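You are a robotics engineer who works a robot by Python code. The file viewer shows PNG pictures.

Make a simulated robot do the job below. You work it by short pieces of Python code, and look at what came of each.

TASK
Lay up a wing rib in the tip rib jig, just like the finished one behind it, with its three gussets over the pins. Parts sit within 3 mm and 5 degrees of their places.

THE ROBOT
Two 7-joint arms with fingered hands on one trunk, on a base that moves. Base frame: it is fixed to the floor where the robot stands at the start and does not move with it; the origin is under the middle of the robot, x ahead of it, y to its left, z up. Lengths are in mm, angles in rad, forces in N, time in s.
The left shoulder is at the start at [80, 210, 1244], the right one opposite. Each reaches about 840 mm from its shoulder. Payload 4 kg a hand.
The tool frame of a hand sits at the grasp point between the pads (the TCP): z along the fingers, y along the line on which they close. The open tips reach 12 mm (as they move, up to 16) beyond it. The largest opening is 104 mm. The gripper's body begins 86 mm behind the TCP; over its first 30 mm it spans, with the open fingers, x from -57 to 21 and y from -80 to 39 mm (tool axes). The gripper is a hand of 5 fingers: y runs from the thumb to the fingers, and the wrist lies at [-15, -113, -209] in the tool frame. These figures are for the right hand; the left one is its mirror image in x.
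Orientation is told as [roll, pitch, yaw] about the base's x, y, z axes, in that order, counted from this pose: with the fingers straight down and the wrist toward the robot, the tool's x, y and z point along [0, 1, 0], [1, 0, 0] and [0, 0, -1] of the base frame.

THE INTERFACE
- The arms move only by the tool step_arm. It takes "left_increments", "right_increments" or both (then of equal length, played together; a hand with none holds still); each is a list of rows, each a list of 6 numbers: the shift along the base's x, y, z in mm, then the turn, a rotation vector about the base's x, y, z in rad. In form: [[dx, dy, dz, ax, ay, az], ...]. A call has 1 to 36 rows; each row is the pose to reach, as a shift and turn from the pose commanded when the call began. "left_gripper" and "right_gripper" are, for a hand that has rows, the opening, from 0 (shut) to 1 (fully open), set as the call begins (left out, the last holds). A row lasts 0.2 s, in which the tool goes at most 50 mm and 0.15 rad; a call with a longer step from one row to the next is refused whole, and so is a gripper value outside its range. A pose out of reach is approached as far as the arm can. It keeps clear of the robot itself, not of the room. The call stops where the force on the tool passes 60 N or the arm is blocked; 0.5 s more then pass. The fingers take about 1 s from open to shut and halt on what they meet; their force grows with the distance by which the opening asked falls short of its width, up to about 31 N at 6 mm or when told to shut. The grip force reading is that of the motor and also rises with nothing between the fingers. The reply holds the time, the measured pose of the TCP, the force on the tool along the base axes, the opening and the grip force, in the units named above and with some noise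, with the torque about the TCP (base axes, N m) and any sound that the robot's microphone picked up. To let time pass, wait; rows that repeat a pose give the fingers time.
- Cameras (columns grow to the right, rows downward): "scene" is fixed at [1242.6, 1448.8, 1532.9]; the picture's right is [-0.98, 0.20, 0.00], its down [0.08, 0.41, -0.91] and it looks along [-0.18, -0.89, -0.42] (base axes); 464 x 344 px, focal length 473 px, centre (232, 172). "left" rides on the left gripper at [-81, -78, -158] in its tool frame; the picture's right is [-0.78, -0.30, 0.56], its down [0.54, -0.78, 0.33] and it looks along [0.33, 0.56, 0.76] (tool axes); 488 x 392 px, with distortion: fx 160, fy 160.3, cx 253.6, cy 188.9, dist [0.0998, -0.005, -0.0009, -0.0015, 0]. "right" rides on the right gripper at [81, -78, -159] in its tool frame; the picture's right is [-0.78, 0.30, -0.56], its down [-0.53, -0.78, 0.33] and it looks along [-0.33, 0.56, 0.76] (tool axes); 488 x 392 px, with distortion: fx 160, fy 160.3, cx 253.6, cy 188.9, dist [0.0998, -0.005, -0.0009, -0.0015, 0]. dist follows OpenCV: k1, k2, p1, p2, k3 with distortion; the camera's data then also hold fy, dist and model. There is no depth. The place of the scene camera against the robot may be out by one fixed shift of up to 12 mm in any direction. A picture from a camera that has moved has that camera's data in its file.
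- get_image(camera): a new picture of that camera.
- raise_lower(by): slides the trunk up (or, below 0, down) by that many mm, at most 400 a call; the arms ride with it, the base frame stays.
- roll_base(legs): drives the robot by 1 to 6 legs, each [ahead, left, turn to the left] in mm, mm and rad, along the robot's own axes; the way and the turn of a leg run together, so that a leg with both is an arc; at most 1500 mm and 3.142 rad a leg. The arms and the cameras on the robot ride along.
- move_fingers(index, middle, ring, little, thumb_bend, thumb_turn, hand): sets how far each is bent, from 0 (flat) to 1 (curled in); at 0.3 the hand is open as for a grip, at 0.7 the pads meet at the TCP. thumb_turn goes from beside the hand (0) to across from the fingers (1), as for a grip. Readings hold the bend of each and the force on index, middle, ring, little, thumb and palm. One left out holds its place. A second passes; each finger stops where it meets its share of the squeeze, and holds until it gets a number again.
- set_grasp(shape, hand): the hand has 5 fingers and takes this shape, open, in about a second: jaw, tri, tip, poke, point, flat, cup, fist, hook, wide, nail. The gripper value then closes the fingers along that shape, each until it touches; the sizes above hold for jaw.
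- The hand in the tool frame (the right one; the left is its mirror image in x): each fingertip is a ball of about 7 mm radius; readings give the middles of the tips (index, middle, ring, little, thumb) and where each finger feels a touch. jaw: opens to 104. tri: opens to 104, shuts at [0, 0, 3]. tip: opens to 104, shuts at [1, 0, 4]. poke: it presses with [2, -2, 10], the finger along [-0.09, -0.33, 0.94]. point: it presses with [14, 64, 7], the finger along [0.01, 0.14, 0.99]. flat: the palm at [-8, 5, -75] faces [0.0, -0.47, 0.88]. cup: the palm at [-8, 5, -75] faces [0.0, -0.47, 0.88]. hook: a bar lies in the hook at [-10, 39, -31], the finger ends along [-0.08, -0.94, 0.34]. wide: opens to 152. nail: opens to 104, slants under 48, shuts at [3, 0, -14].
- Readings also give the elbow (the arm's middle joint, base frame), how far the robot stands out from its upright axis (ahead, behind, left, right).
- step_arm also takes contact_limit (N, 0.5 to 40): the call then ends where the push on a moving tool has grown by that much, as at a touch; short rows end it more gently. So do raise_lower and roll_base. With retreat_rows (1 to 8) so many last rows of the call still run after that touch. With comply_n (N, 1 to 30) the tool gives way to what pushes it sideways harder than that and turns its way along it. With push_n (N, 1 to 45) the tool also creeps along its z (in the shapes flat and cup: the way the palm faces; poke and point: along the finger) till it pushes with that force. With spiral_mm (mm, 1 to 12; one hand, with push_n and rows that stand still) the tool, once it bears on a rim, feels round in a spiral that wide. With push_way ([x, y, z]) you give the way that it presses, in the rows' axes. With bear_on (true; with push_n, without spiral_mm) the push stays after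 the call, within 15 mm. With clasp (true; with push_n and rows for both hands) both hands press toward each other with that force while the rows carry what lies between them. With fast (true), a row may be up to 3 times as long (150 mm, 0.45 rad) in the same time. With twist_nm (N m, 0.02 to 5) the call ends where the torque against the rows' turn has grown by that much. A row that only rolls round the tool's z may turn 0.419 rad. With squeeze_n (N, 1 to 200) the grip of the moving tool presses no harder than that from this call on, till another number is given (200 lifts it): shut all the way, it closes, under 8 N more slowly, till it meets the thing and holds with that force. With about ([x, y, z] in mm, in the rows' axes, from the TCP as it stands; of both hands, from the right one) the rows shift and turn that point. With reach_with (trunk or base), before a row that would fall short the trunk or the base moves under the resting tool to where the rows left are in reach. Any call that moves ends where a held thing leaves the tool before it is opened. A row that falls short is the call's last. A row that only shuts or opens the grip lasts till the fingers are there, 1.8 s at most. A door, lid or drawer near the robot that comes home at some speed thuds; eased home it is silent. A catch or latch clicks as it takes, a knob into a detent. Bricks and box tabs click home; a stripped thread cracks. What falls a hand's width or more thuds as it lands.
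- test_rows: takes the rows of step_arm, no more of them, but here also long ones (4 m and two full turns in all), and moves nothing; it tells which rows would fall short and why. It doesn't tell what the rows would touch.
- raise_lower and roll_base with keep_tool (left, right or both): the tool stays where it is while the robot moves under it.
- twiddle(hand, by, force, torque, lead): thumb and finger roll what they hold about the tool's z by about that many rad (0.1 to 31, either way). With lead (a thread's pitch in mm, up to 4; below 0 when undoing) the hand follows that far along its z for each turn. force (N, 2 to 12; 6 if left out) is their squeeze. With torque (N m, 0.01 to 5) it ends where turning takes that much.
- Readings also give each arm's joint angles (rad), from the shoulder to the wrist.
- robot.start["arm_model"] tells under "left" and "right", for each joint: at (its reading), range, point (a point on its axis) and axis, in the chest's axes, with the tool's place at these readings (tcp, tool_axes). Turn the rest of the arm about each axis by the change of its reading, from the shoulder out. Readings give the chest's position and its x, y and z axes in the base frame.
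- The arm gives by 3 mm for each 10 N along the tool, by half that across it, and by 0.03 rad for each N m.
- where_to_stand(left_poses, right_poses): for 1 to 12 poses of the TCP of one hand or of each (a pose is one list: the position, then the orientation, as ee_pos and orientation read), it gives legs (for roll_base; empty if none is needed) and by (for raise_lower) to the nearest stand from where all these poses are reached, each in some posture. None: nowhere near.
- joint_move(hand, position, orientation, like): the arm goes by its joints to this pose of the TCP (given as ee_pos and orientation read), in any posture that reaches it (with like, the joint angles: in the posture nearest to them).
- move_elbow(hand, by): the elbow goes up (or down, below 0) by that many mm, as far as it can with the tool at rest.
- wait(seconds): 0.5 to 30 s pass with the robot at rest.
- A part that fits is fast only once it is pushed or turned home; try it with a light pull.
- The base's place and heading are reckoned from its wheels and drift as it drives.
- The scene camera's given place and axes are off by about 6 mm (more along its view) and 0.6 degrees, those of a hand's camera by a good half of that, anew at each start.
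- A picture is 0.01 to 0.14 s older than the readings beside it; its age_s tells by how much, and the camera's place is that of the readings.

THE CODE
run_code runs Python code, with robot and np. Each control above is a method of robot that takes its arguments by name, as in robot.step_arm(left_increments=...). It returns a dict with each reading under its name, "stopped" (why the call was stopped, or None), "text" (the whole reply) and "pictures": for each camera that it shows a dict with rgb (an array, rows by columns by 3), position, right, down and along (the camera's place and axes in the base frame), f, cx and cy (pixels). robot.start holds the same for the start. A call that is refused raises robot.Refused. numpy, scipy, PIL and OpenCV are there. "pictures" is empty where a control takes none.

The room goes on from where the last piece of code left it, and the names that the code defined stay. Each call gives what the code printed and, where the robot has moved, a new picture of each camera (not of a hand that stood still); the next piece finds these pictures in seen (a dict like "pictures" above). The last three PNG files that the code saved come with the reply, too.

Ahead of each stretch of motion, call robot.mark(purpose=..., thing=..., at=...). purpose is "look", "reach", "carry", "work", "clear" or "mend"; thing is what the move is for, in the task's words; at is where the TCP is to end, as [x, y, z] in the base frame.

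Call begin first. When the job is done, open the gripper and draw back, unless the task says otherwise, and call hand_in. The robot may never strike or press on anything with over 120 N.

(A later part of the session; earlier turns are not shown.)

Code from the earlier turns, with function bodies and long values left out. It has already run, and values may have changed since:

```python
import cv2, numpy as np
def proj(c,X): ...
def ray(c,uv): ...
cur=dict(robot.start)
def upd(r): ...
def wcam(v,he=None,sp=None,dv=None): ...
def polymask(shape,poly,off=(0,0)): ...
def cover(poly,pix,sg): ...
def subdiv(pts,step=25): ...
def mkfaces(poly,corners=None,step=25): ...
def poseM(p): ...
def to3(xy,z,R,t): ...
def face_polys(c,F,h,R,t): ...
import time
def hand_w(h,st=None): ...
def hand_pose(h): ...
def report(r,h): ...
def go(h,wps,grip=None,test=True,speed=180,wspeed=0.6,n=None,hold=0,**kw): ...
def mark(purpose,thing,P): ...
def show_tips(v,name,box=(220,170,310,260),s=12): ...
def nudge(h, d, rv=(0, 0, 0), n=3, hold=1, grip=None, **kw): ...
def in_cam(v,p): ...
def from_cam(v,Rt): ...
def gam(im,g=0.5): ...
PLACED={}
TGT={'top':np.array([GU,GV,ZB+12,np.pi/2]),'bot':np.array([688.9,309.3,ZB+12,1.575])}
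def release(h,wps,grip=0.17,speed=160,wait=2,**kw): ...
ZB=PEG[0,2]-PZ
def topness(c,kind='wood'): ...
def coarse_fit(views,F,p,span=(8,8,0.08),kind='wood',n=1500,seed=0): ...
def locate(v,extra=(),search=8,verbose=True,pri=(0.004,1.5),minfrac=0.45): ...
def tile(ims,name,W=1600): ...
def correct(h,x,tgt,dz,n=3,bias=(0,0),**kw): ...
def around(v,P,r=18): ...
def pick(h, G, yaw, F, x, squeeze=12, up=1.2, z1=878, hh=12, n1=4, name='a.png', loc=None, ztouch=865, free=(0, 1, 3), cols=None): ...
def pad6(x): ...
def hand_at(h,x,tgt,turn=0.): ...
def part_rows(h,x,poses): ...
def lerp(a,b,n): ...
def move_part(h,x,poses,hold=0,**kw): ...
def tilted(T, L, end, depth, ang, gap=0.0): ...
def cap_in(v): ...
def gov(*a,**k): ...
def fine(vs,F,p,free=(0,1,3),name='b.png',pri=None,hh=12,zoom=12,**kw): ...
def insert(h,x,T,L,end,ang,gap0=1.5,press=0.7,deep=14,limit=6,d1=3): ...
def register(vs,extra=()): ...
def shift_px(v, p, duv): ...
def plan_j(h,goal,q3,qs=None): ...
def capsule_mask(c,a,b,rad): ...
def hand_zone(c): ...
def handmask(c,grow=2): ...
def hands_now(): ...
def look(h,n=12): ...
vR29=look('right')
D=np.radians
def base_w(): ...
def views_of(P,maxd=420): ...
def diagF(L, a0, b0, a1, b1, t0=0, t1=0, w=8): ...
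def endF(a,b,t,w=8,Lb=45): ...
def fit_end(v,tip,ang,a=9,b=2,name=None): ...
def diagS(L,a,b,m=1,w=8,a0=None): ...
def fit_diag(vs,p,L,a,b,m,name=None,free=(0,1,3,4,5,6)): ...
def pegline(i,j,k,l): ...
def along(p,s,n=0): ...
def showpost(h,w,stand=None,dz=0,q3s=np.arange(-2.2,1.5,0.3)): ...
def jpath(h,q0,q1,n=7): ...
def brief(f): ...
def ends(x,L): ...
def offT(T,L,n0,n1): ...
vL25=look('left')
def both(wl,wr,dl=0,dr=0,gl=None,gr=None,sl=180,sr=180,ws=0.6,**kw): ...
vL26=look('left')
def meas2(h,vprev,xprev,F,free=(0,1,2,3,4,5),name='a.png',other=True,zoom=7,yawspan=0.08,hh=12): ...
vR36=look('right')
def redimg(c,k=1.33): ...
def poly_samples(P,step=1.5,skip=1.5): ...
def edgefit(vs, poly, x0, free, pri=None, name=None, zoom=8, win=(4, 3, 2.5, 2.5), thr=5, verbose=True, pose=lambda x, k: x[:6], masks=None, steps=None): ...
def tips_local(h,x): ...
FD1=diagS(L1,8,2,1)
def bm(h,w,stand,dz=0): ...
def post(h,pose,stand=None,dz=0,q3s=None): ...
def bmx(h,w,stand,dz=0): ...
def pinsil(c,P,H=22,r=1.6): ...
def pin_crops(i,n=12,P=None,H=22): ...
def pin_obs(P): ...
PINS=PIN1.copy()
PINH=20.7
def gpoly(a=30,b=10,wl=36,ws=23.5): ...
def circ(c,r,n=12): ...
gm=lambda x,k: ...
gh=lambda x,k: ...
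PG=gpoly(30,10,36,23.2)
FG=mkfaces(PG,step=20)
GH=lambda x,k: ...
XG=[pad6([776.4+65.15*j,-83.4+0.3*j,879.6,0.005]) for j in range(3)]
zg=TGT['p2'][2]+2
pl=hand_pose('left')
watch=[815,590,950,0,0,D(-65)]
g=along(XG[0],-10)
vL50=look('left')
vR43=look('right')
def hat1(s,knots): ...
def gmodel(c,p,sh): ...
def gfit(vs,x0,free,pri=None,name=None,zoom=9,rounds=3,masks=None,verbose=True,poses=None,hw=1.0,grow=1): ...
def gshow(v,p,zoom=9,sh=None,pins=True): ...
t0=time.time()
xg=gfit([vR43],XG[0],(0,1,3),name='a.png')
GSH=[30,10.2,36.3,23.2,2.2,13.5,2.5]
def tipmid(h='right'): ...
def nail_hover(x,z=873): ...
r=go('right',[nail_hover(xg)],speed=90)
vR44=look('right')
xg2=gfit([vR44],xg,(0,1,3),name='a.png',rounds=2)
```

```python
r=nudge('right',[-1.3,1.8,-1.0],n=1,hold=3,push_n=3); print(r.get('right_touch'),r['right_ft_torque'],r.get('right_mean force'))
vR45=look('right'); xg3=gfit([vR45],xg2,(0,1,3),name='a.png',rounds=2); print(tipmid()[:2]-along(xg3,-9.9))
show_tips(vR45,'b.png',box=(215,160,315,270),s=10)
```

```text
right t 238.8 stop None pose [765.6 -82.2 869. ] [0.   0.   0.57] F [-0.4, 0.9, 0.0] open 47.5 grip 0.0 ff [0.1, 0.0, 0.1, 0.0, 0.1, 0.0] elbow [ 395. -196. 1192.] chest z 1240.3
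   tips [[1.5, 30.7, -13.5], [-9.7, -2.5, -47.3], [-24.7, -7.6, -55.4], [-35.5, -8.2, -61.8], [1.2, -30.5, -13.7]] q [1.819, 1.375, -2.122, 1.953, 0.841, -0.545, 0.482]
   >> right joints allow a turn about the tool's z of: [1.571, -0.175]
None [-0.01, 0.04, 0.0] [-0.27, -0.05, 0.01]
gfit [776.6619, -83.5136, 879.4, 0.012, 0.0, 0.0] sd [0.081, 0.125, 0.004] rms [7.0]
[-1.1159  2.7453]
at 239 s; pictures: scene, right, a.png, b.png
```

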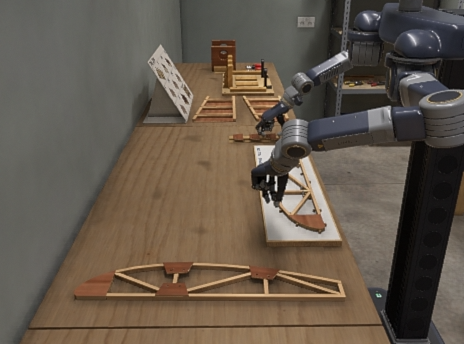

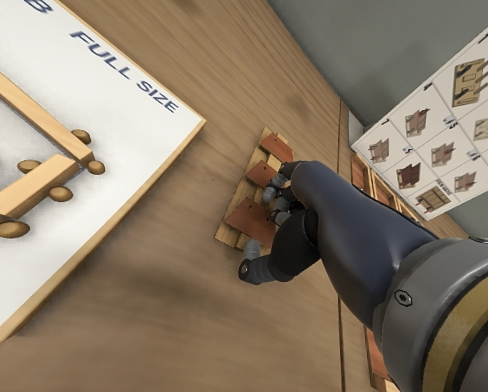

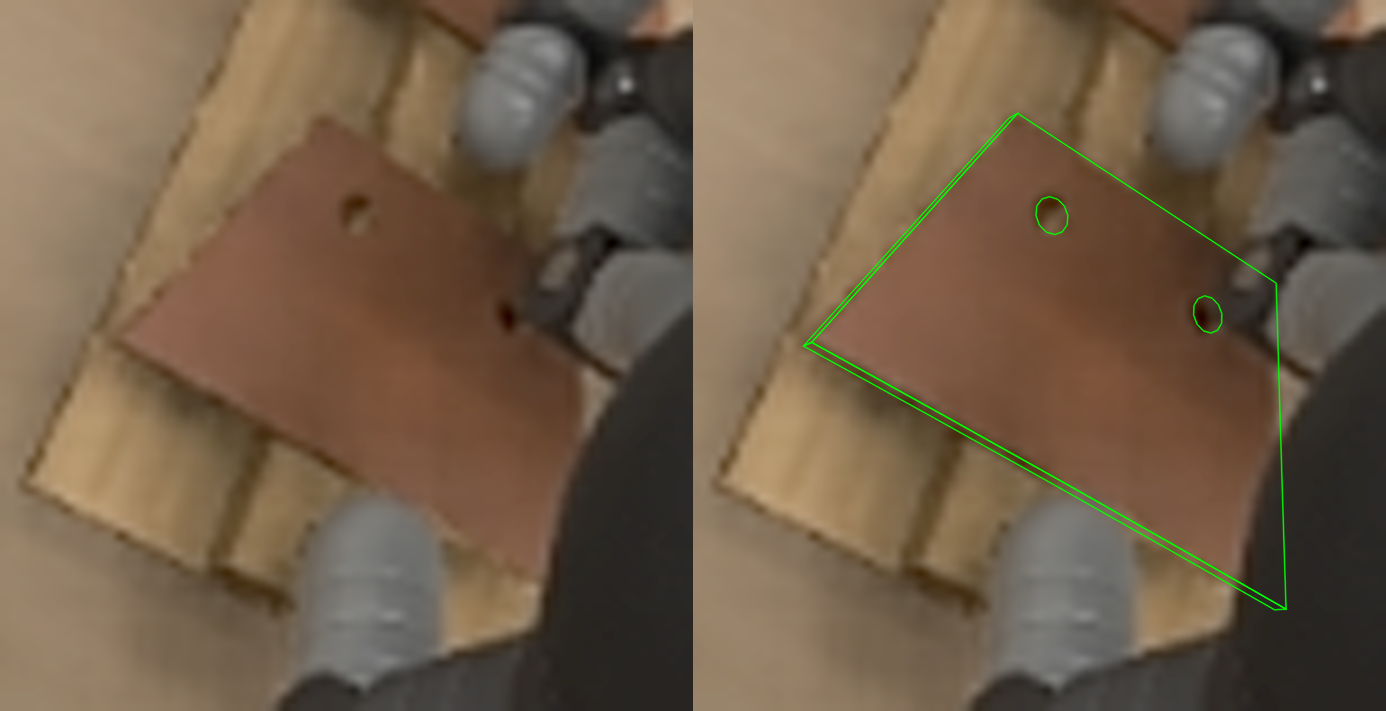

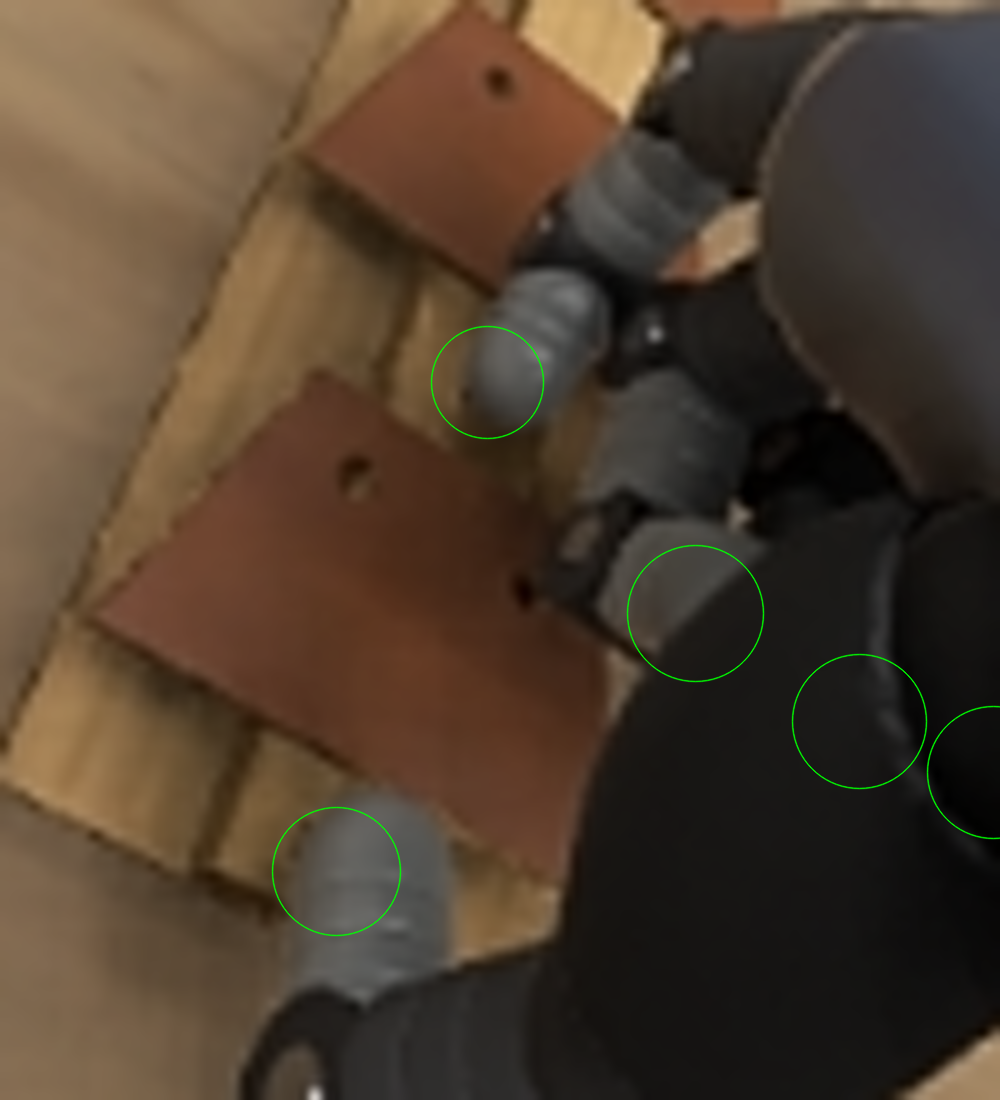

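```python
r=upd(robot.step_arm(right_increments=[[0,0,0,0,0,0]]*5,push_n=3)); report(r,'right'); print(r.get('right_touch'),r['right_ft_torque'],r.get('right_mean force'))
vR46=look('right'); xg4=gfit([vR46],xg3,(0,1,3),name='a.png',rounds=2); print(tipmid()[:2]-along(xg4,-9.9))
show_tips(vR46,'b.png',box=(215,160,315,270),s=10)
```

```text
right t 240.0 stop None pose [763.8 -82.9 865.6] [-0.11 -0.11  0.57] F [-0.3, -0.1, 4.0] open 44.6 grip 0.1 ff [0.4, 0.0, 0.0, 0.0, 3.6, 0.0] elbow [ 397. -195. 1191.] chest z 1240.4
   tips [[1.5, 30.7, -13.5], [-9.7, -2.5, -47.3], [-24.7, -7.6, -55.4], [-35.5, -8.2, -61.8], [1.2, -30.5, -13.7]] q [1.819, 1.363, -2.128, 1.943, 0.831, -0.541, 0.48]
   >> right joints allow a turn about the tool's z of: [1.745, -0.175]
[[5.2, 27.2, -5.8], None, None, None, [-3.3, -25.8, -6.1]] [0.01, 0.08, 0.01] [-0.26, 0.11, 0.85]
gfit [776.6275, -84.5867, 879.4, 0.0048, 0.0, 0.0] sd [0.088, 0.141, 0.005] rms [5.9]
[-2.8194  3.1389]
at 240 s; pictures: scene, right, a.png, b.png
```

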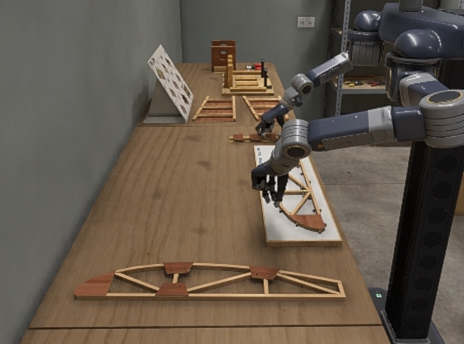

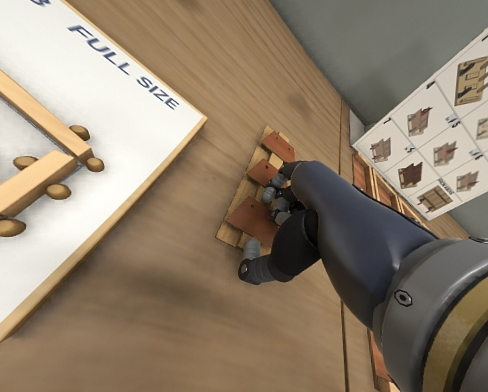

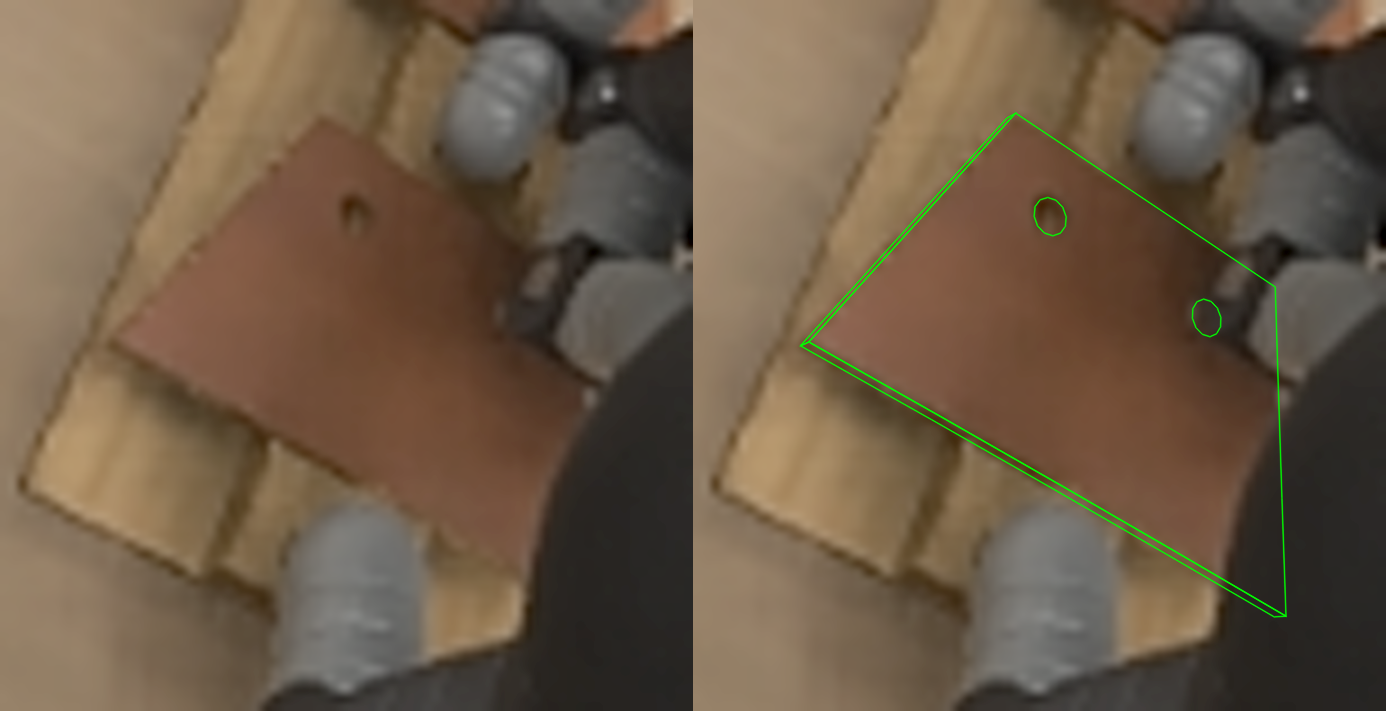

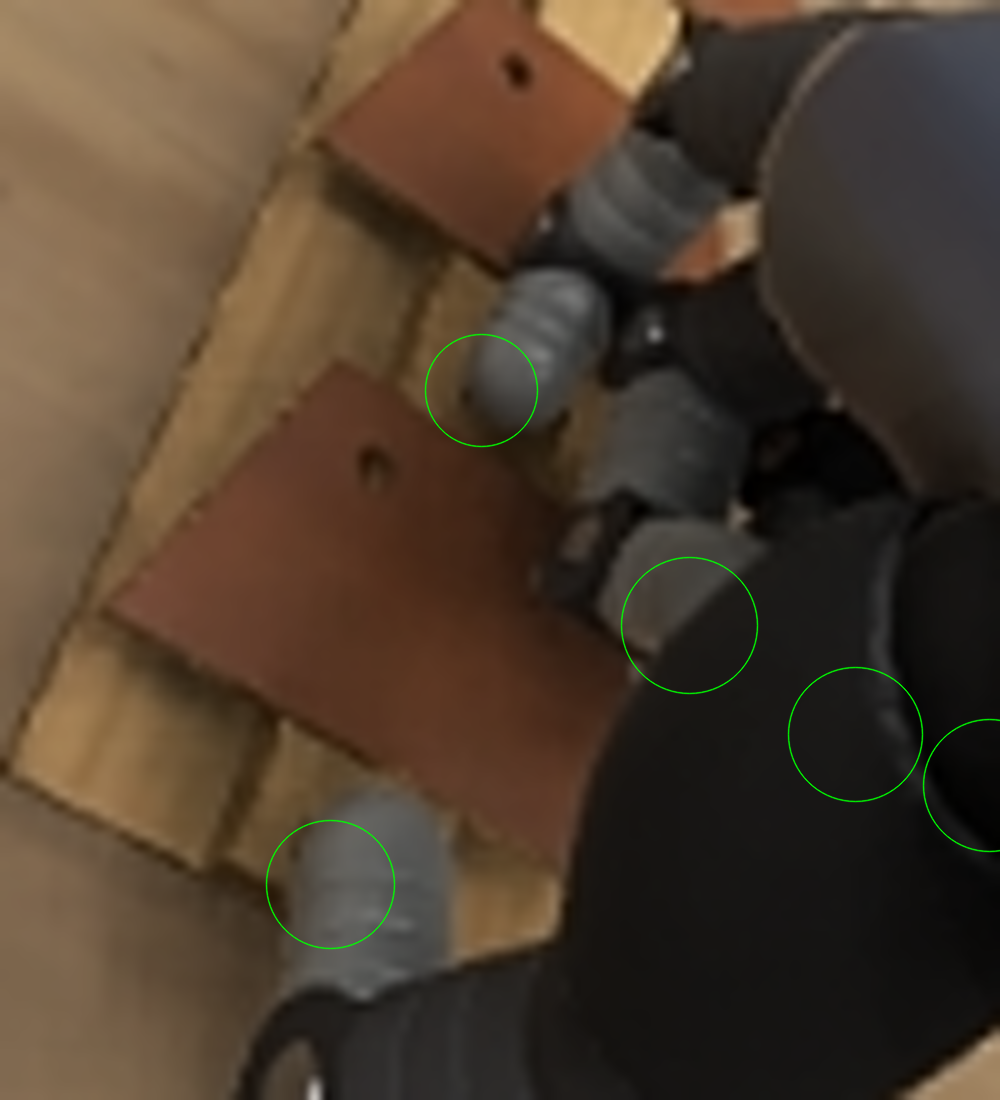

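```python
r=upd(robot.step_arm(right_increments=[[0,0,0,0,0,0]]*5,right_gripper=0,squeeze_n=5,push_n=3)); report(r,'right'); print(r.get('right_touch'),r['right_ft_torque'],r.get('right_mean force'))
vR47=look('right'); xg5=gfit([vR47],xg4,(0,1,3),name='a.png',rounds=3)
show_tips(vR47,'b.png',box=(215,160,315,270),s=10)
```

```text
right t 241.5 stop None pose [763.8 -82.9 865.1] [ 0.   -0.11  0.57] F [0.4, -0.1, 3.7] open 35.1 grip 4.8 ff [5.8, 0.1, 0.0, 0.0, 5.3, 0.0] elbow [ 396. -194. 1189.] chest z 1240.3
   tips [[2.8, 24.7, -13.8], [-8.1, -2.9, -53.4], [-26.0, -6.7, -60.1], [-36.4, -7.7, -66.6], [2.3, -25.4, -15.7]] q [1.82, 1.361, -2.129, 1.943, 0.829, -0.541, 0.48]
   >> right joints allow a turn about the tool's z of: [1.745, -0.175]
[[0.5, 20.0, -7.8], None, None, None, [-1.1, -20.0, -7.2]] [0.0, -0.02, 0.0] [0.52, -0.1, 2.44]
gfit [775.6815, -84.2348, 879.4, 0.0379, 0.0, 0.0] sd [0.109, 0.129, 0.005] rms [6.4]
at 242 s; pictures: scene, right, a.png, b.png
```

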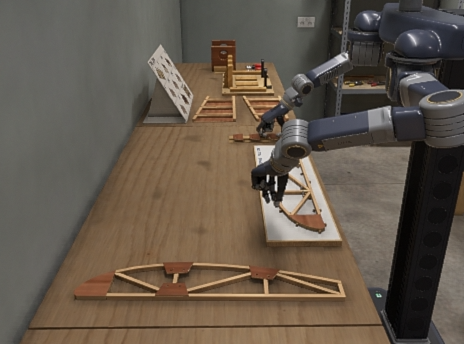

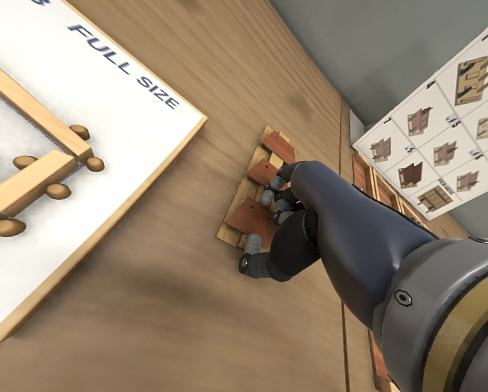

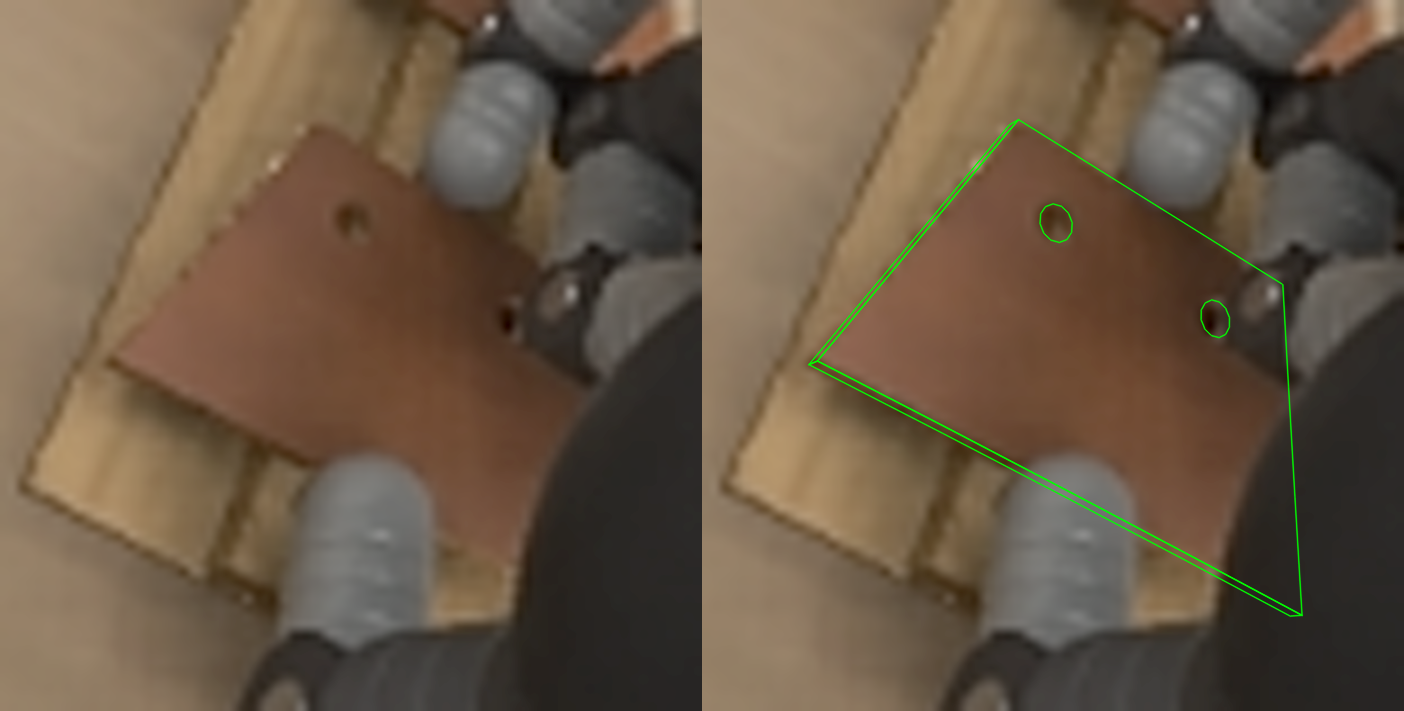

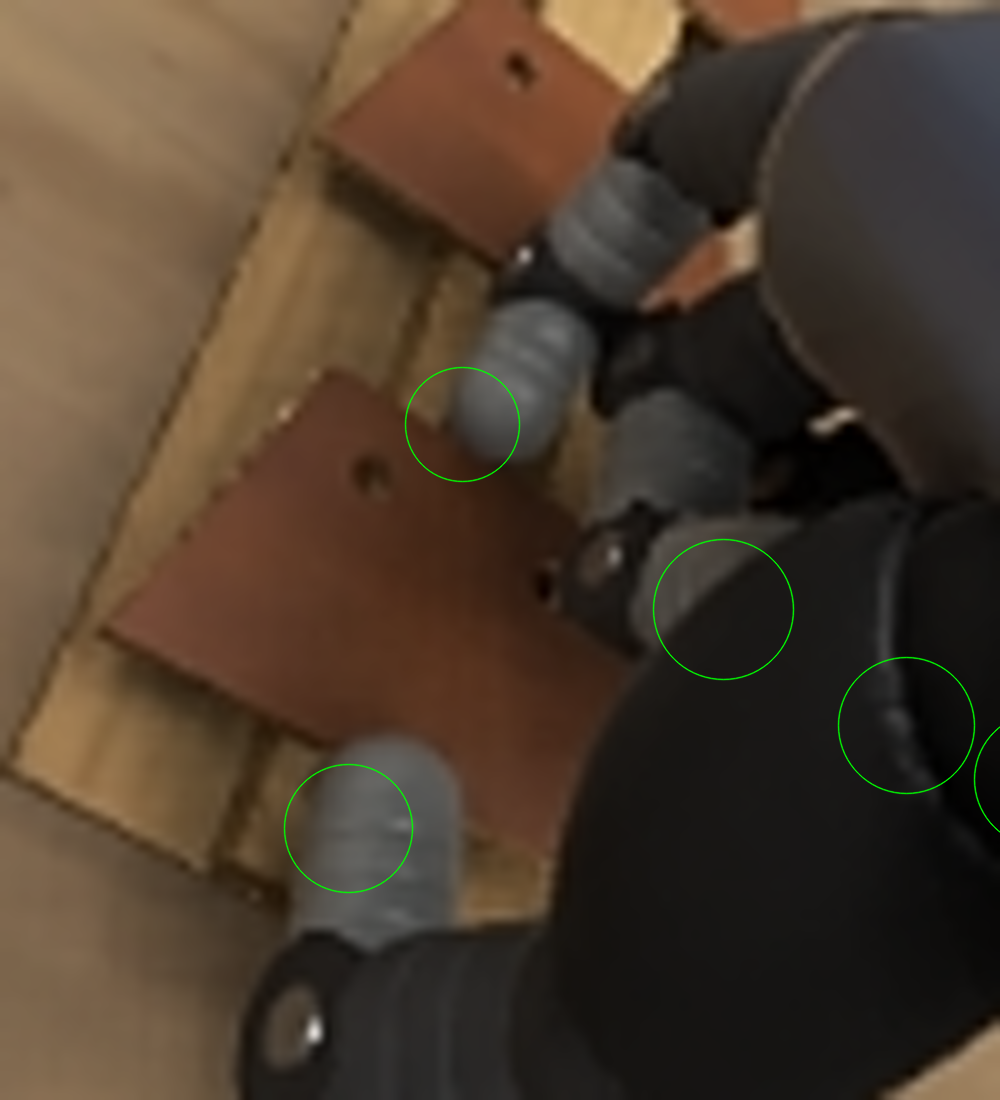

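```python
T=pad6(TGT['gb'])
mark('carry','first gusset',hand_at('right',xg5,T))
r=upd(robot.step_arm(right_increments=[[0,0,z,0,0,0] for z in (4,12,20,28,34)])); report(r,'right'); print(r.get('right_touch'))
vR48=look('right'); p=from_cam(vR48,in_cam(vR47,xg5)); print(p)
xg6=gfit([vR48],p,range(6),pri={2:(p[2],1.0),4:(0,0.05),5:(0,0.05)},name='a.png')
```

```text
right t 243.2 stop None pose [764.6 -81.8 897.2] [-0.11 -0.11  0.57] F [0.9, 0.3, 0.1] open 34.6 grip 4.9 ff [4.8, 0.0, 0.1, 0.0, 4.7, 0.0] elbow [ 402. -203. 1232.] chest z 1240.6
   tips [[2.8, 24.7, -13.8], [-8.1, -1.5, -57.0], [-25.5, -4.5, -64.9], [-36.0, -6.2, -69.6], [2.3, -25.4, -15.7]] q [1.794, 1.504, -2.105, 2.007, 0.908, -0.522, 0.541]
   >> right joints allow a turn about the tool's z of: [1.571, -0.175]
[[-2.0, 20.2, -8.1], None, None, None, [-2.7, -20.2, -6.7]]
[776.3192 -82.6886 910.8276   0.0387   0.001   -0.0001]
gfit [775.6597, -81.5499, 911.3263, 0.0288, -0.0727, 0.0027] sd [0.447, 0.483, 0.814, 0.007, 0.015, 0.018] rms [9.3]
at 243 s; pictures: scene, right, a.png
```

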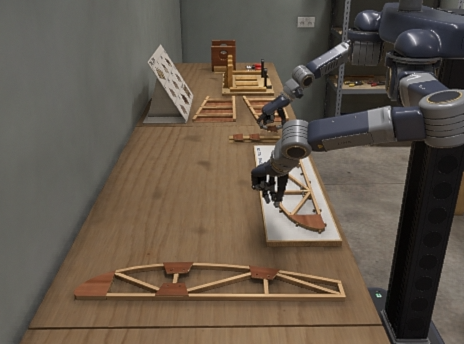

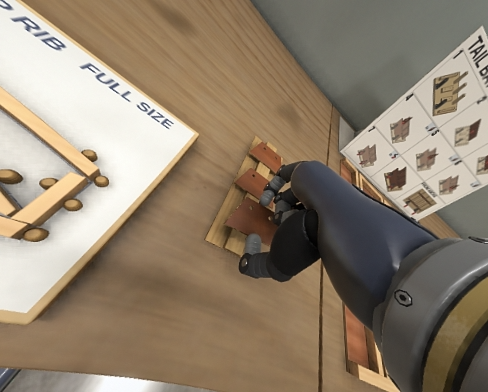

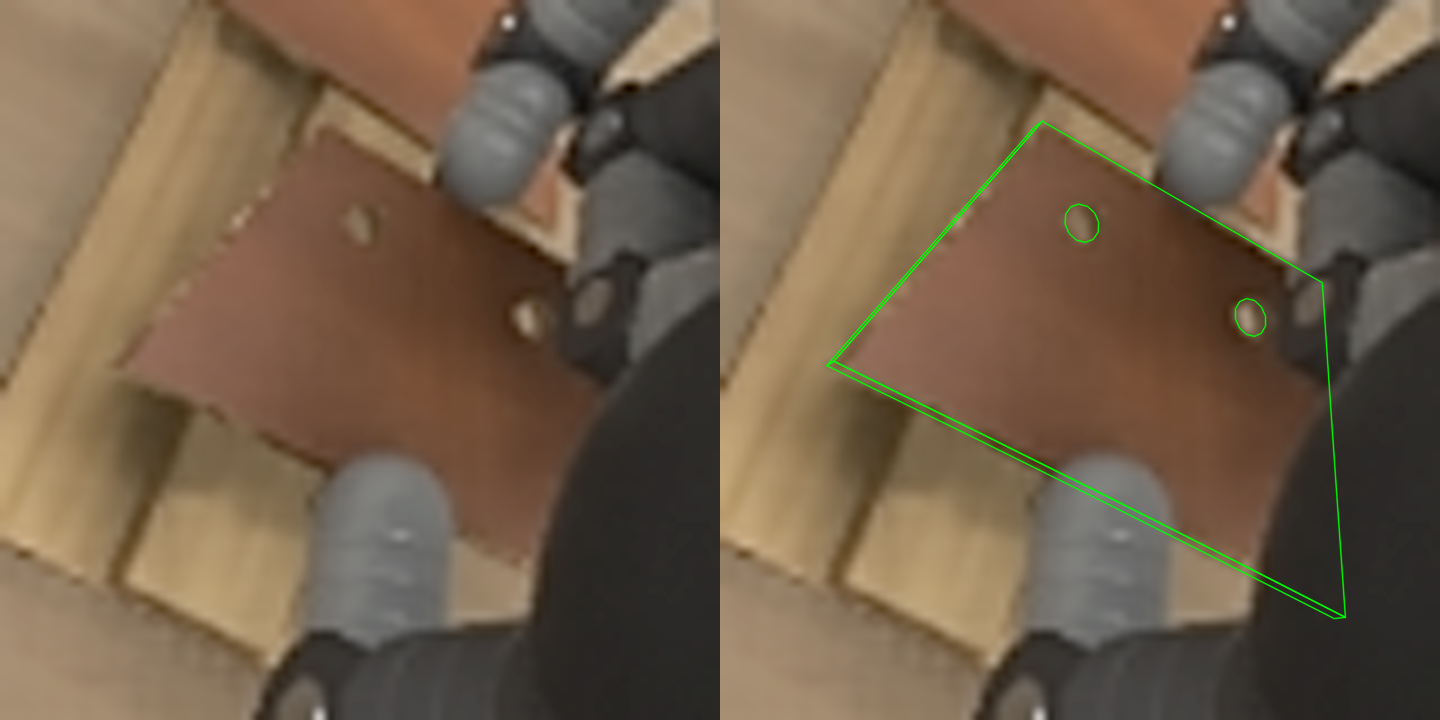

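```python
Th=T.copy(); Th[2]=913.5; hov=hand_at('right',xg6,Th); pr=hand_pose('right'); print(hov)
r=go('right',[[pr[0]-12,pr[1]+60,930,0,0,pr[5]],[hov[0]+8,hov[1]-45,925,*hov[3:]],hov],speed=170); print(r.get('right_touch'))
def gmeas(vprev,xprev,name='a.png',h='right',tsd=0.04,zsd=1.0):
    v=look(h); w=look('left' if h=='right' else 'right'); g=in_cam(vprev,xprev); p=from_cam(v,g)
    for k in (v,w): locate(k,[(FG,4,p)],search=4)
    p=from_cam(v,g); print('pred',np.round(p,4))
    x=gfit([v,w],p,range(6),pri={2:(p[2],zsd),4:(p[4],tsd),5:(p[5],tsd)},name=name,zoom=12); gmeas.vs=(v,w); return v,x
def holes_off(x,T):
    a=to3(np.array([[0,13.5],[0,-13.5]]),-2.2,*poseM(pad6(x))); b=to3(np.array([[0,13.5],[0,-13.5]]),0,*poseM(pad6(T)))
    print('holes off',np.round(a[:,:2]-b[:,:2],2).tolist(),'underside over pin tips',np.round(a[:,2]-ZB-PINH,1))
vR49,xg7=gmeas(vR48,xg6); holes_off(xg7,T)
```

```text
[702.9518 423.7736 899.3851   0.0708  -0.0033  -0.0133]
right t 248.1 stop None pose [704.6 420.7 898.1] [ 3.84 -0.   -0.75] F [0.6, 0.4, -0.6] open 34.6 grip 5.3 ff [4.2, 0.0, 0.0, 0.0, 4.3, 0.0] elbow [653. 115. 997.] chest z 1244.3
   tips [[2.8, 24.7, -13.8], [-8.1, -1.5, -57.0], [-25.5, -4.5, -64.9], [-36.0, -6.2, -69.6], [2.3, -25.4, -15.7]] q [-0.278, 0.623, -1.304, 1.772, -0.052, -1.883, 1.562]
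   >> right joints allow a turn about the tool's z of: [0.175, -4.538]
[[-2.0, 19.2, -7.6], None, None, None, [-2.2, -20.0, -7.4]]
locate right [2, 3, 4, 8] rms 0.04 [-0.5 -1.4  1.4] [-0.9  1.7 -0.6]
locate left [0, 1, 2, 3, 6, 7, 8, 9, 20] rms 0.08 [-2.5 -0.3 -0.6] [-0.3 -0.3 -1.1]
pred [712.498  422.0569 912.6798   0.0051  -0.0059  -0.    ]
gfit [712.8806, 421.4465, 912.1257, 0.01, -0.0392, 0.0078] sd [0.025, 0.051, 0.057, 0.001, 0.002, 0.003] rms [10.0, 10.1]
holes off [[-1.21, -1.41], [-1.1, -1.39]] underside over pin tips [5. 6.]
at 248 s; pictures: scene, right, a.png
```

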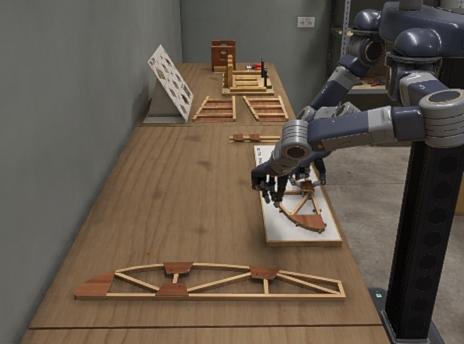

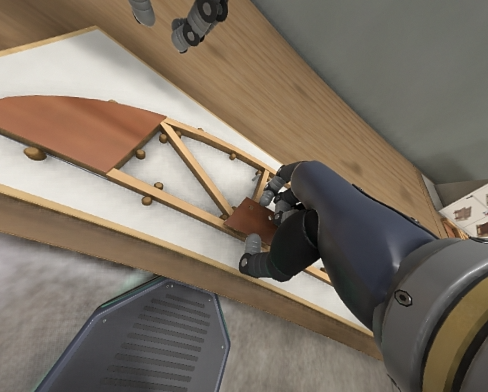

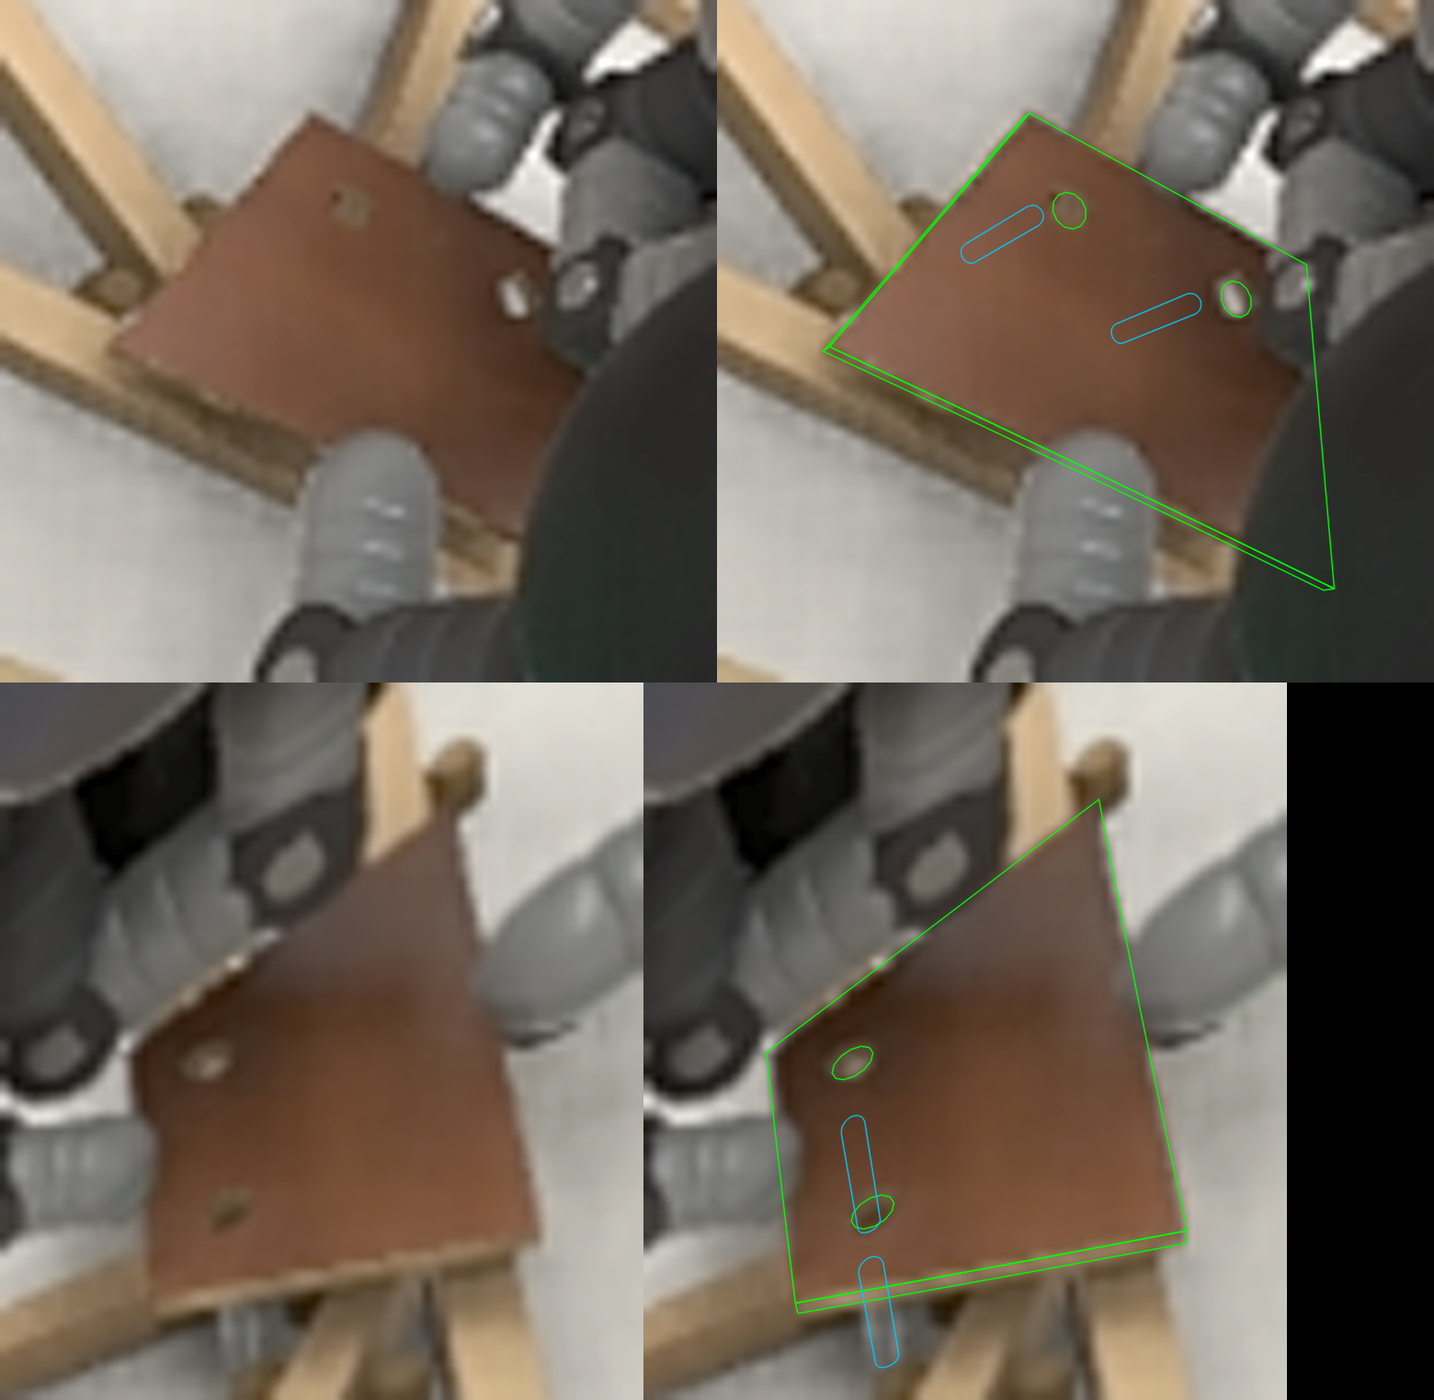

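```python
xs_=gfit(list(gmeas.vs),np.r_[xg7,GSH],(0,1,2,3,4,5,6,7,8,9),rounds=2); holes_off(xs_,T)
GSH[:4]=list((np.array(GSH[:4])+2*xs_[6:10])/3); print(GSH)
xg7=gfit(list(gmeas.vs),xs_[:6],range(6),rounds=2); holes_off(xg7,T)
pre=T.copy(); pre[2]=ZB+PINH+2.2+2.0
r=move_part('right',xg7,lerp(xg7,pre,2),hold=1)
vR50,xg8=gmeas(vR49,xg7); holes_off(xg8,T)
```

```text
gfit [712.8128, 422.0116, 912.6095, 0.0113, -0.0462, 0.0063, 29.8239, 10.002, 36.0892, 22.7508, 2.2, 13.5, 2.5] sd [0.111, 0.127, 0.109, 0.001, 0.004, 0.005, 0.121, 0.115, 0.167, 0.13] rms [11.5, 10.7]
holes off [[-1.3, -0.87], [-1.14, -0.84]] underside over pin tips [5.3 6.6]
[np.float64(29.882570904975335), np.float64(10.067981584778046), np.float64(36.15946645754115), np.float64(22.900541474508838), 2.2, 13.5, 2.5]
gfit [712.8288, 421.7619, 912.3965, 0.011, -0.0446, 0.0052] sd [0.03, 0.068, 0.075, 0.001, 0.002, 0.004] rms [10.7, 10.5]
holes off [[-1.27, -1.11], [-1.13, -1.08]] underside over pin tips [5.2 6.4]
right t 248.9 stop None pose [705.8 422.5 894.8] [ 6.59 -0.34 -1.38] F [0.1, -0.4, 0.3] open 34.3 grip 4.5 ff [4.4, 0.0, 0.0, 0.0, 4.3, 0.0] elbow [645. 108. 992.] chest z 1244.3
   tips [[2.8, 24.7, -13.8], [-8.1, -1.5, -57.0], [-25.5, -4.5, -64.9], [-36.0, -6.2, -69.6], [2.3, -25.4, -15.7]] q [-0.237, 0.593, -1.323, 1.785, -0.082, -1.833, 1.58]
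   >> right joints allow a turn about the tool's z of: [0.349, -4.712]
[[-1.6, 20.3, -7.4], None, None, None, [-2.1, -20.1, -7.2]] [0.0, 0.03, -0.02]
locate right [2, 3, 4, 8] rms 0.08 [ 0.2 -1.1 -0.1] [-1.3  1.6 -0.9]
locate left [0, 1, 2, 3, 6, 7, 8, 9, 20] rms 0.09 [-2.4 -0.3 -0.7] [-0.4 -0.4 -1. ]
pred [714.771  423.1334 909.6784   0.003    0.0013   0.0022]
gfit [714.7546, 423.347, 909.5981, 0.0036, 0.003, -0.0044] sd [0.033, 0.064, 0.079, 0.001, 0.002, 0.004] rms [12.3, 9.7]
holes off [[0.77, 0.59], [0.72, 0.59]] underside over pin tips [3.  2.9]
at 249 s; pictures: scene, right, a.png
```

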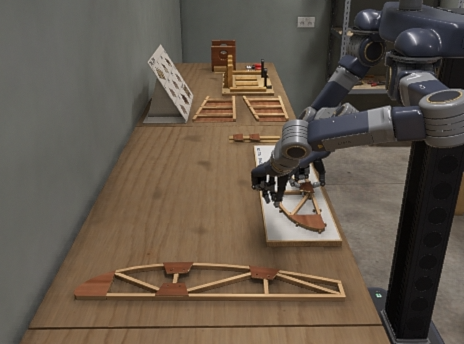

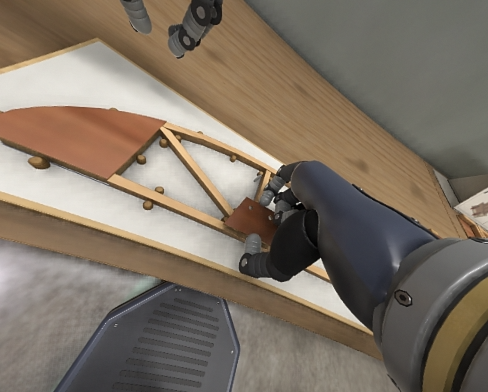

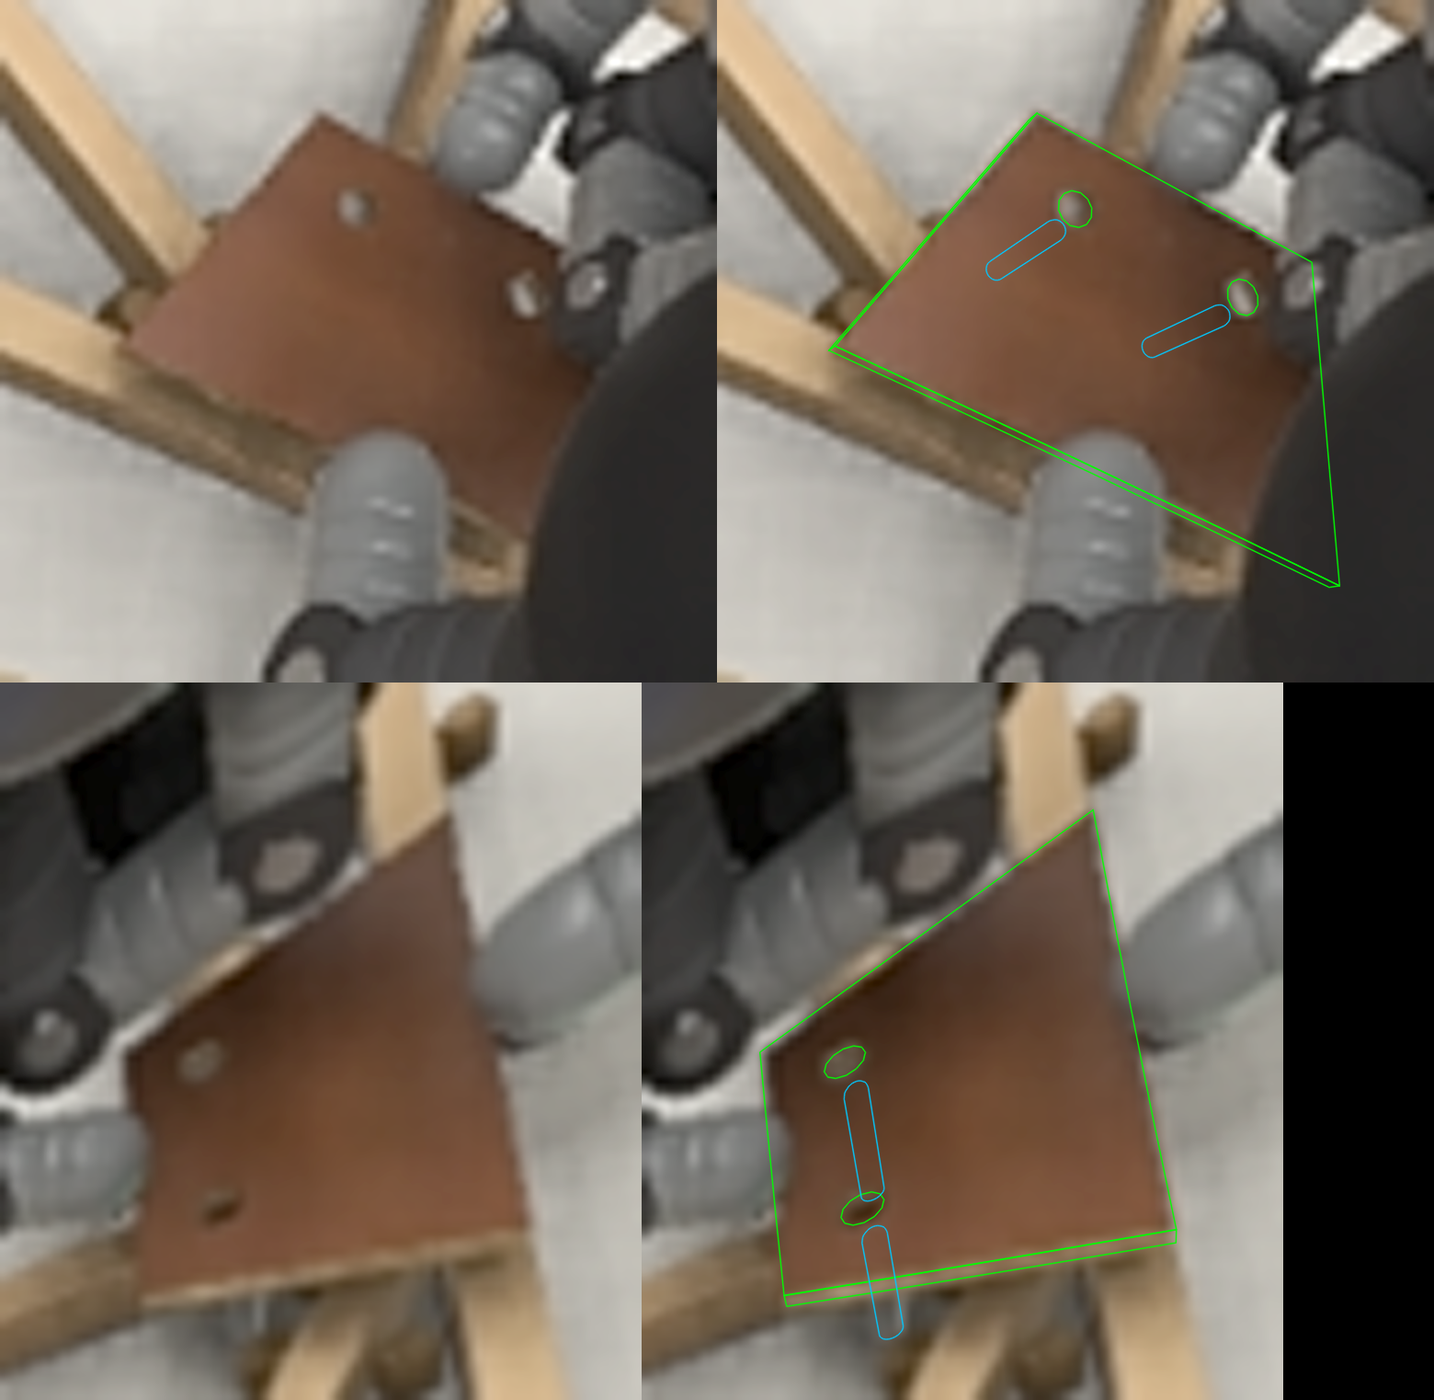

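```python
a=T.copy(); a[2]=xg8[2]-1.5; b=T.copy(); b[2]=ZB+PINH-2.2
r=move_part('right',xg8,[a]+lerp(a,b,5),contact_limit=1.5)
vR51,xg9=gmeas(vR50,xg8); holes_off(xg9,T)
```

```text
right t 250.5 stop None pose [705.  423.3 887.2] [ 6.53 -0.11 -0.81] F [0.3, 0.6, 0.1] open 34.5 grip 5.1 ff [4.7, 0.0, 0.0, 0.0, 4.4, 0.1] elbow [644. 103. 991.] chest z 1244.3
   tips [[2.8, 24.7, -13.8], [-8.1, -1.5, -57.0], [-25.5, -4.5, -64.9], [-36.0, -6.2, -69.6], [2.3, -25.4, -15.7]] q [-0.225, 0.576, -1.339, 1.775, -0.096, -1.808, 1.578]
   >> right joints allow a turn about the tool's z of: [0.349, -4.712]
[[-1.8, 20.8, -7.2], None, None, None, [-1.9, -20.0, -6.7]] [0.03, 0.01, -0.03]
locate right [2, 3, 4, 8] rms 0.04 [-0.3  0.1  0.7] [-1.   0.4 -0.4]
locate left [0, 1, 2, 3, 6, 7, 8, 9, 20] rms 0.08 [-2.4  0.  -0.7] [-0.3 -0.3 -1.1]
pred [713.3538 423.5943 900.9775   0.0118   0.0045  -0.0033]
gfit [713.3466, 423.5013, 901.2104, 0.0137, -0.0189, -0.0186] sd [0.04, 0.071, 0.113, 0.001, 0.003, 0.006] rms [13.2, 10.0]
holes off [[-0.74, 0.7], [-0.53, 0.7]] underside over pin tips [-5.7 -5.2]
at 251 s; pictures: scene, right, a.png
```

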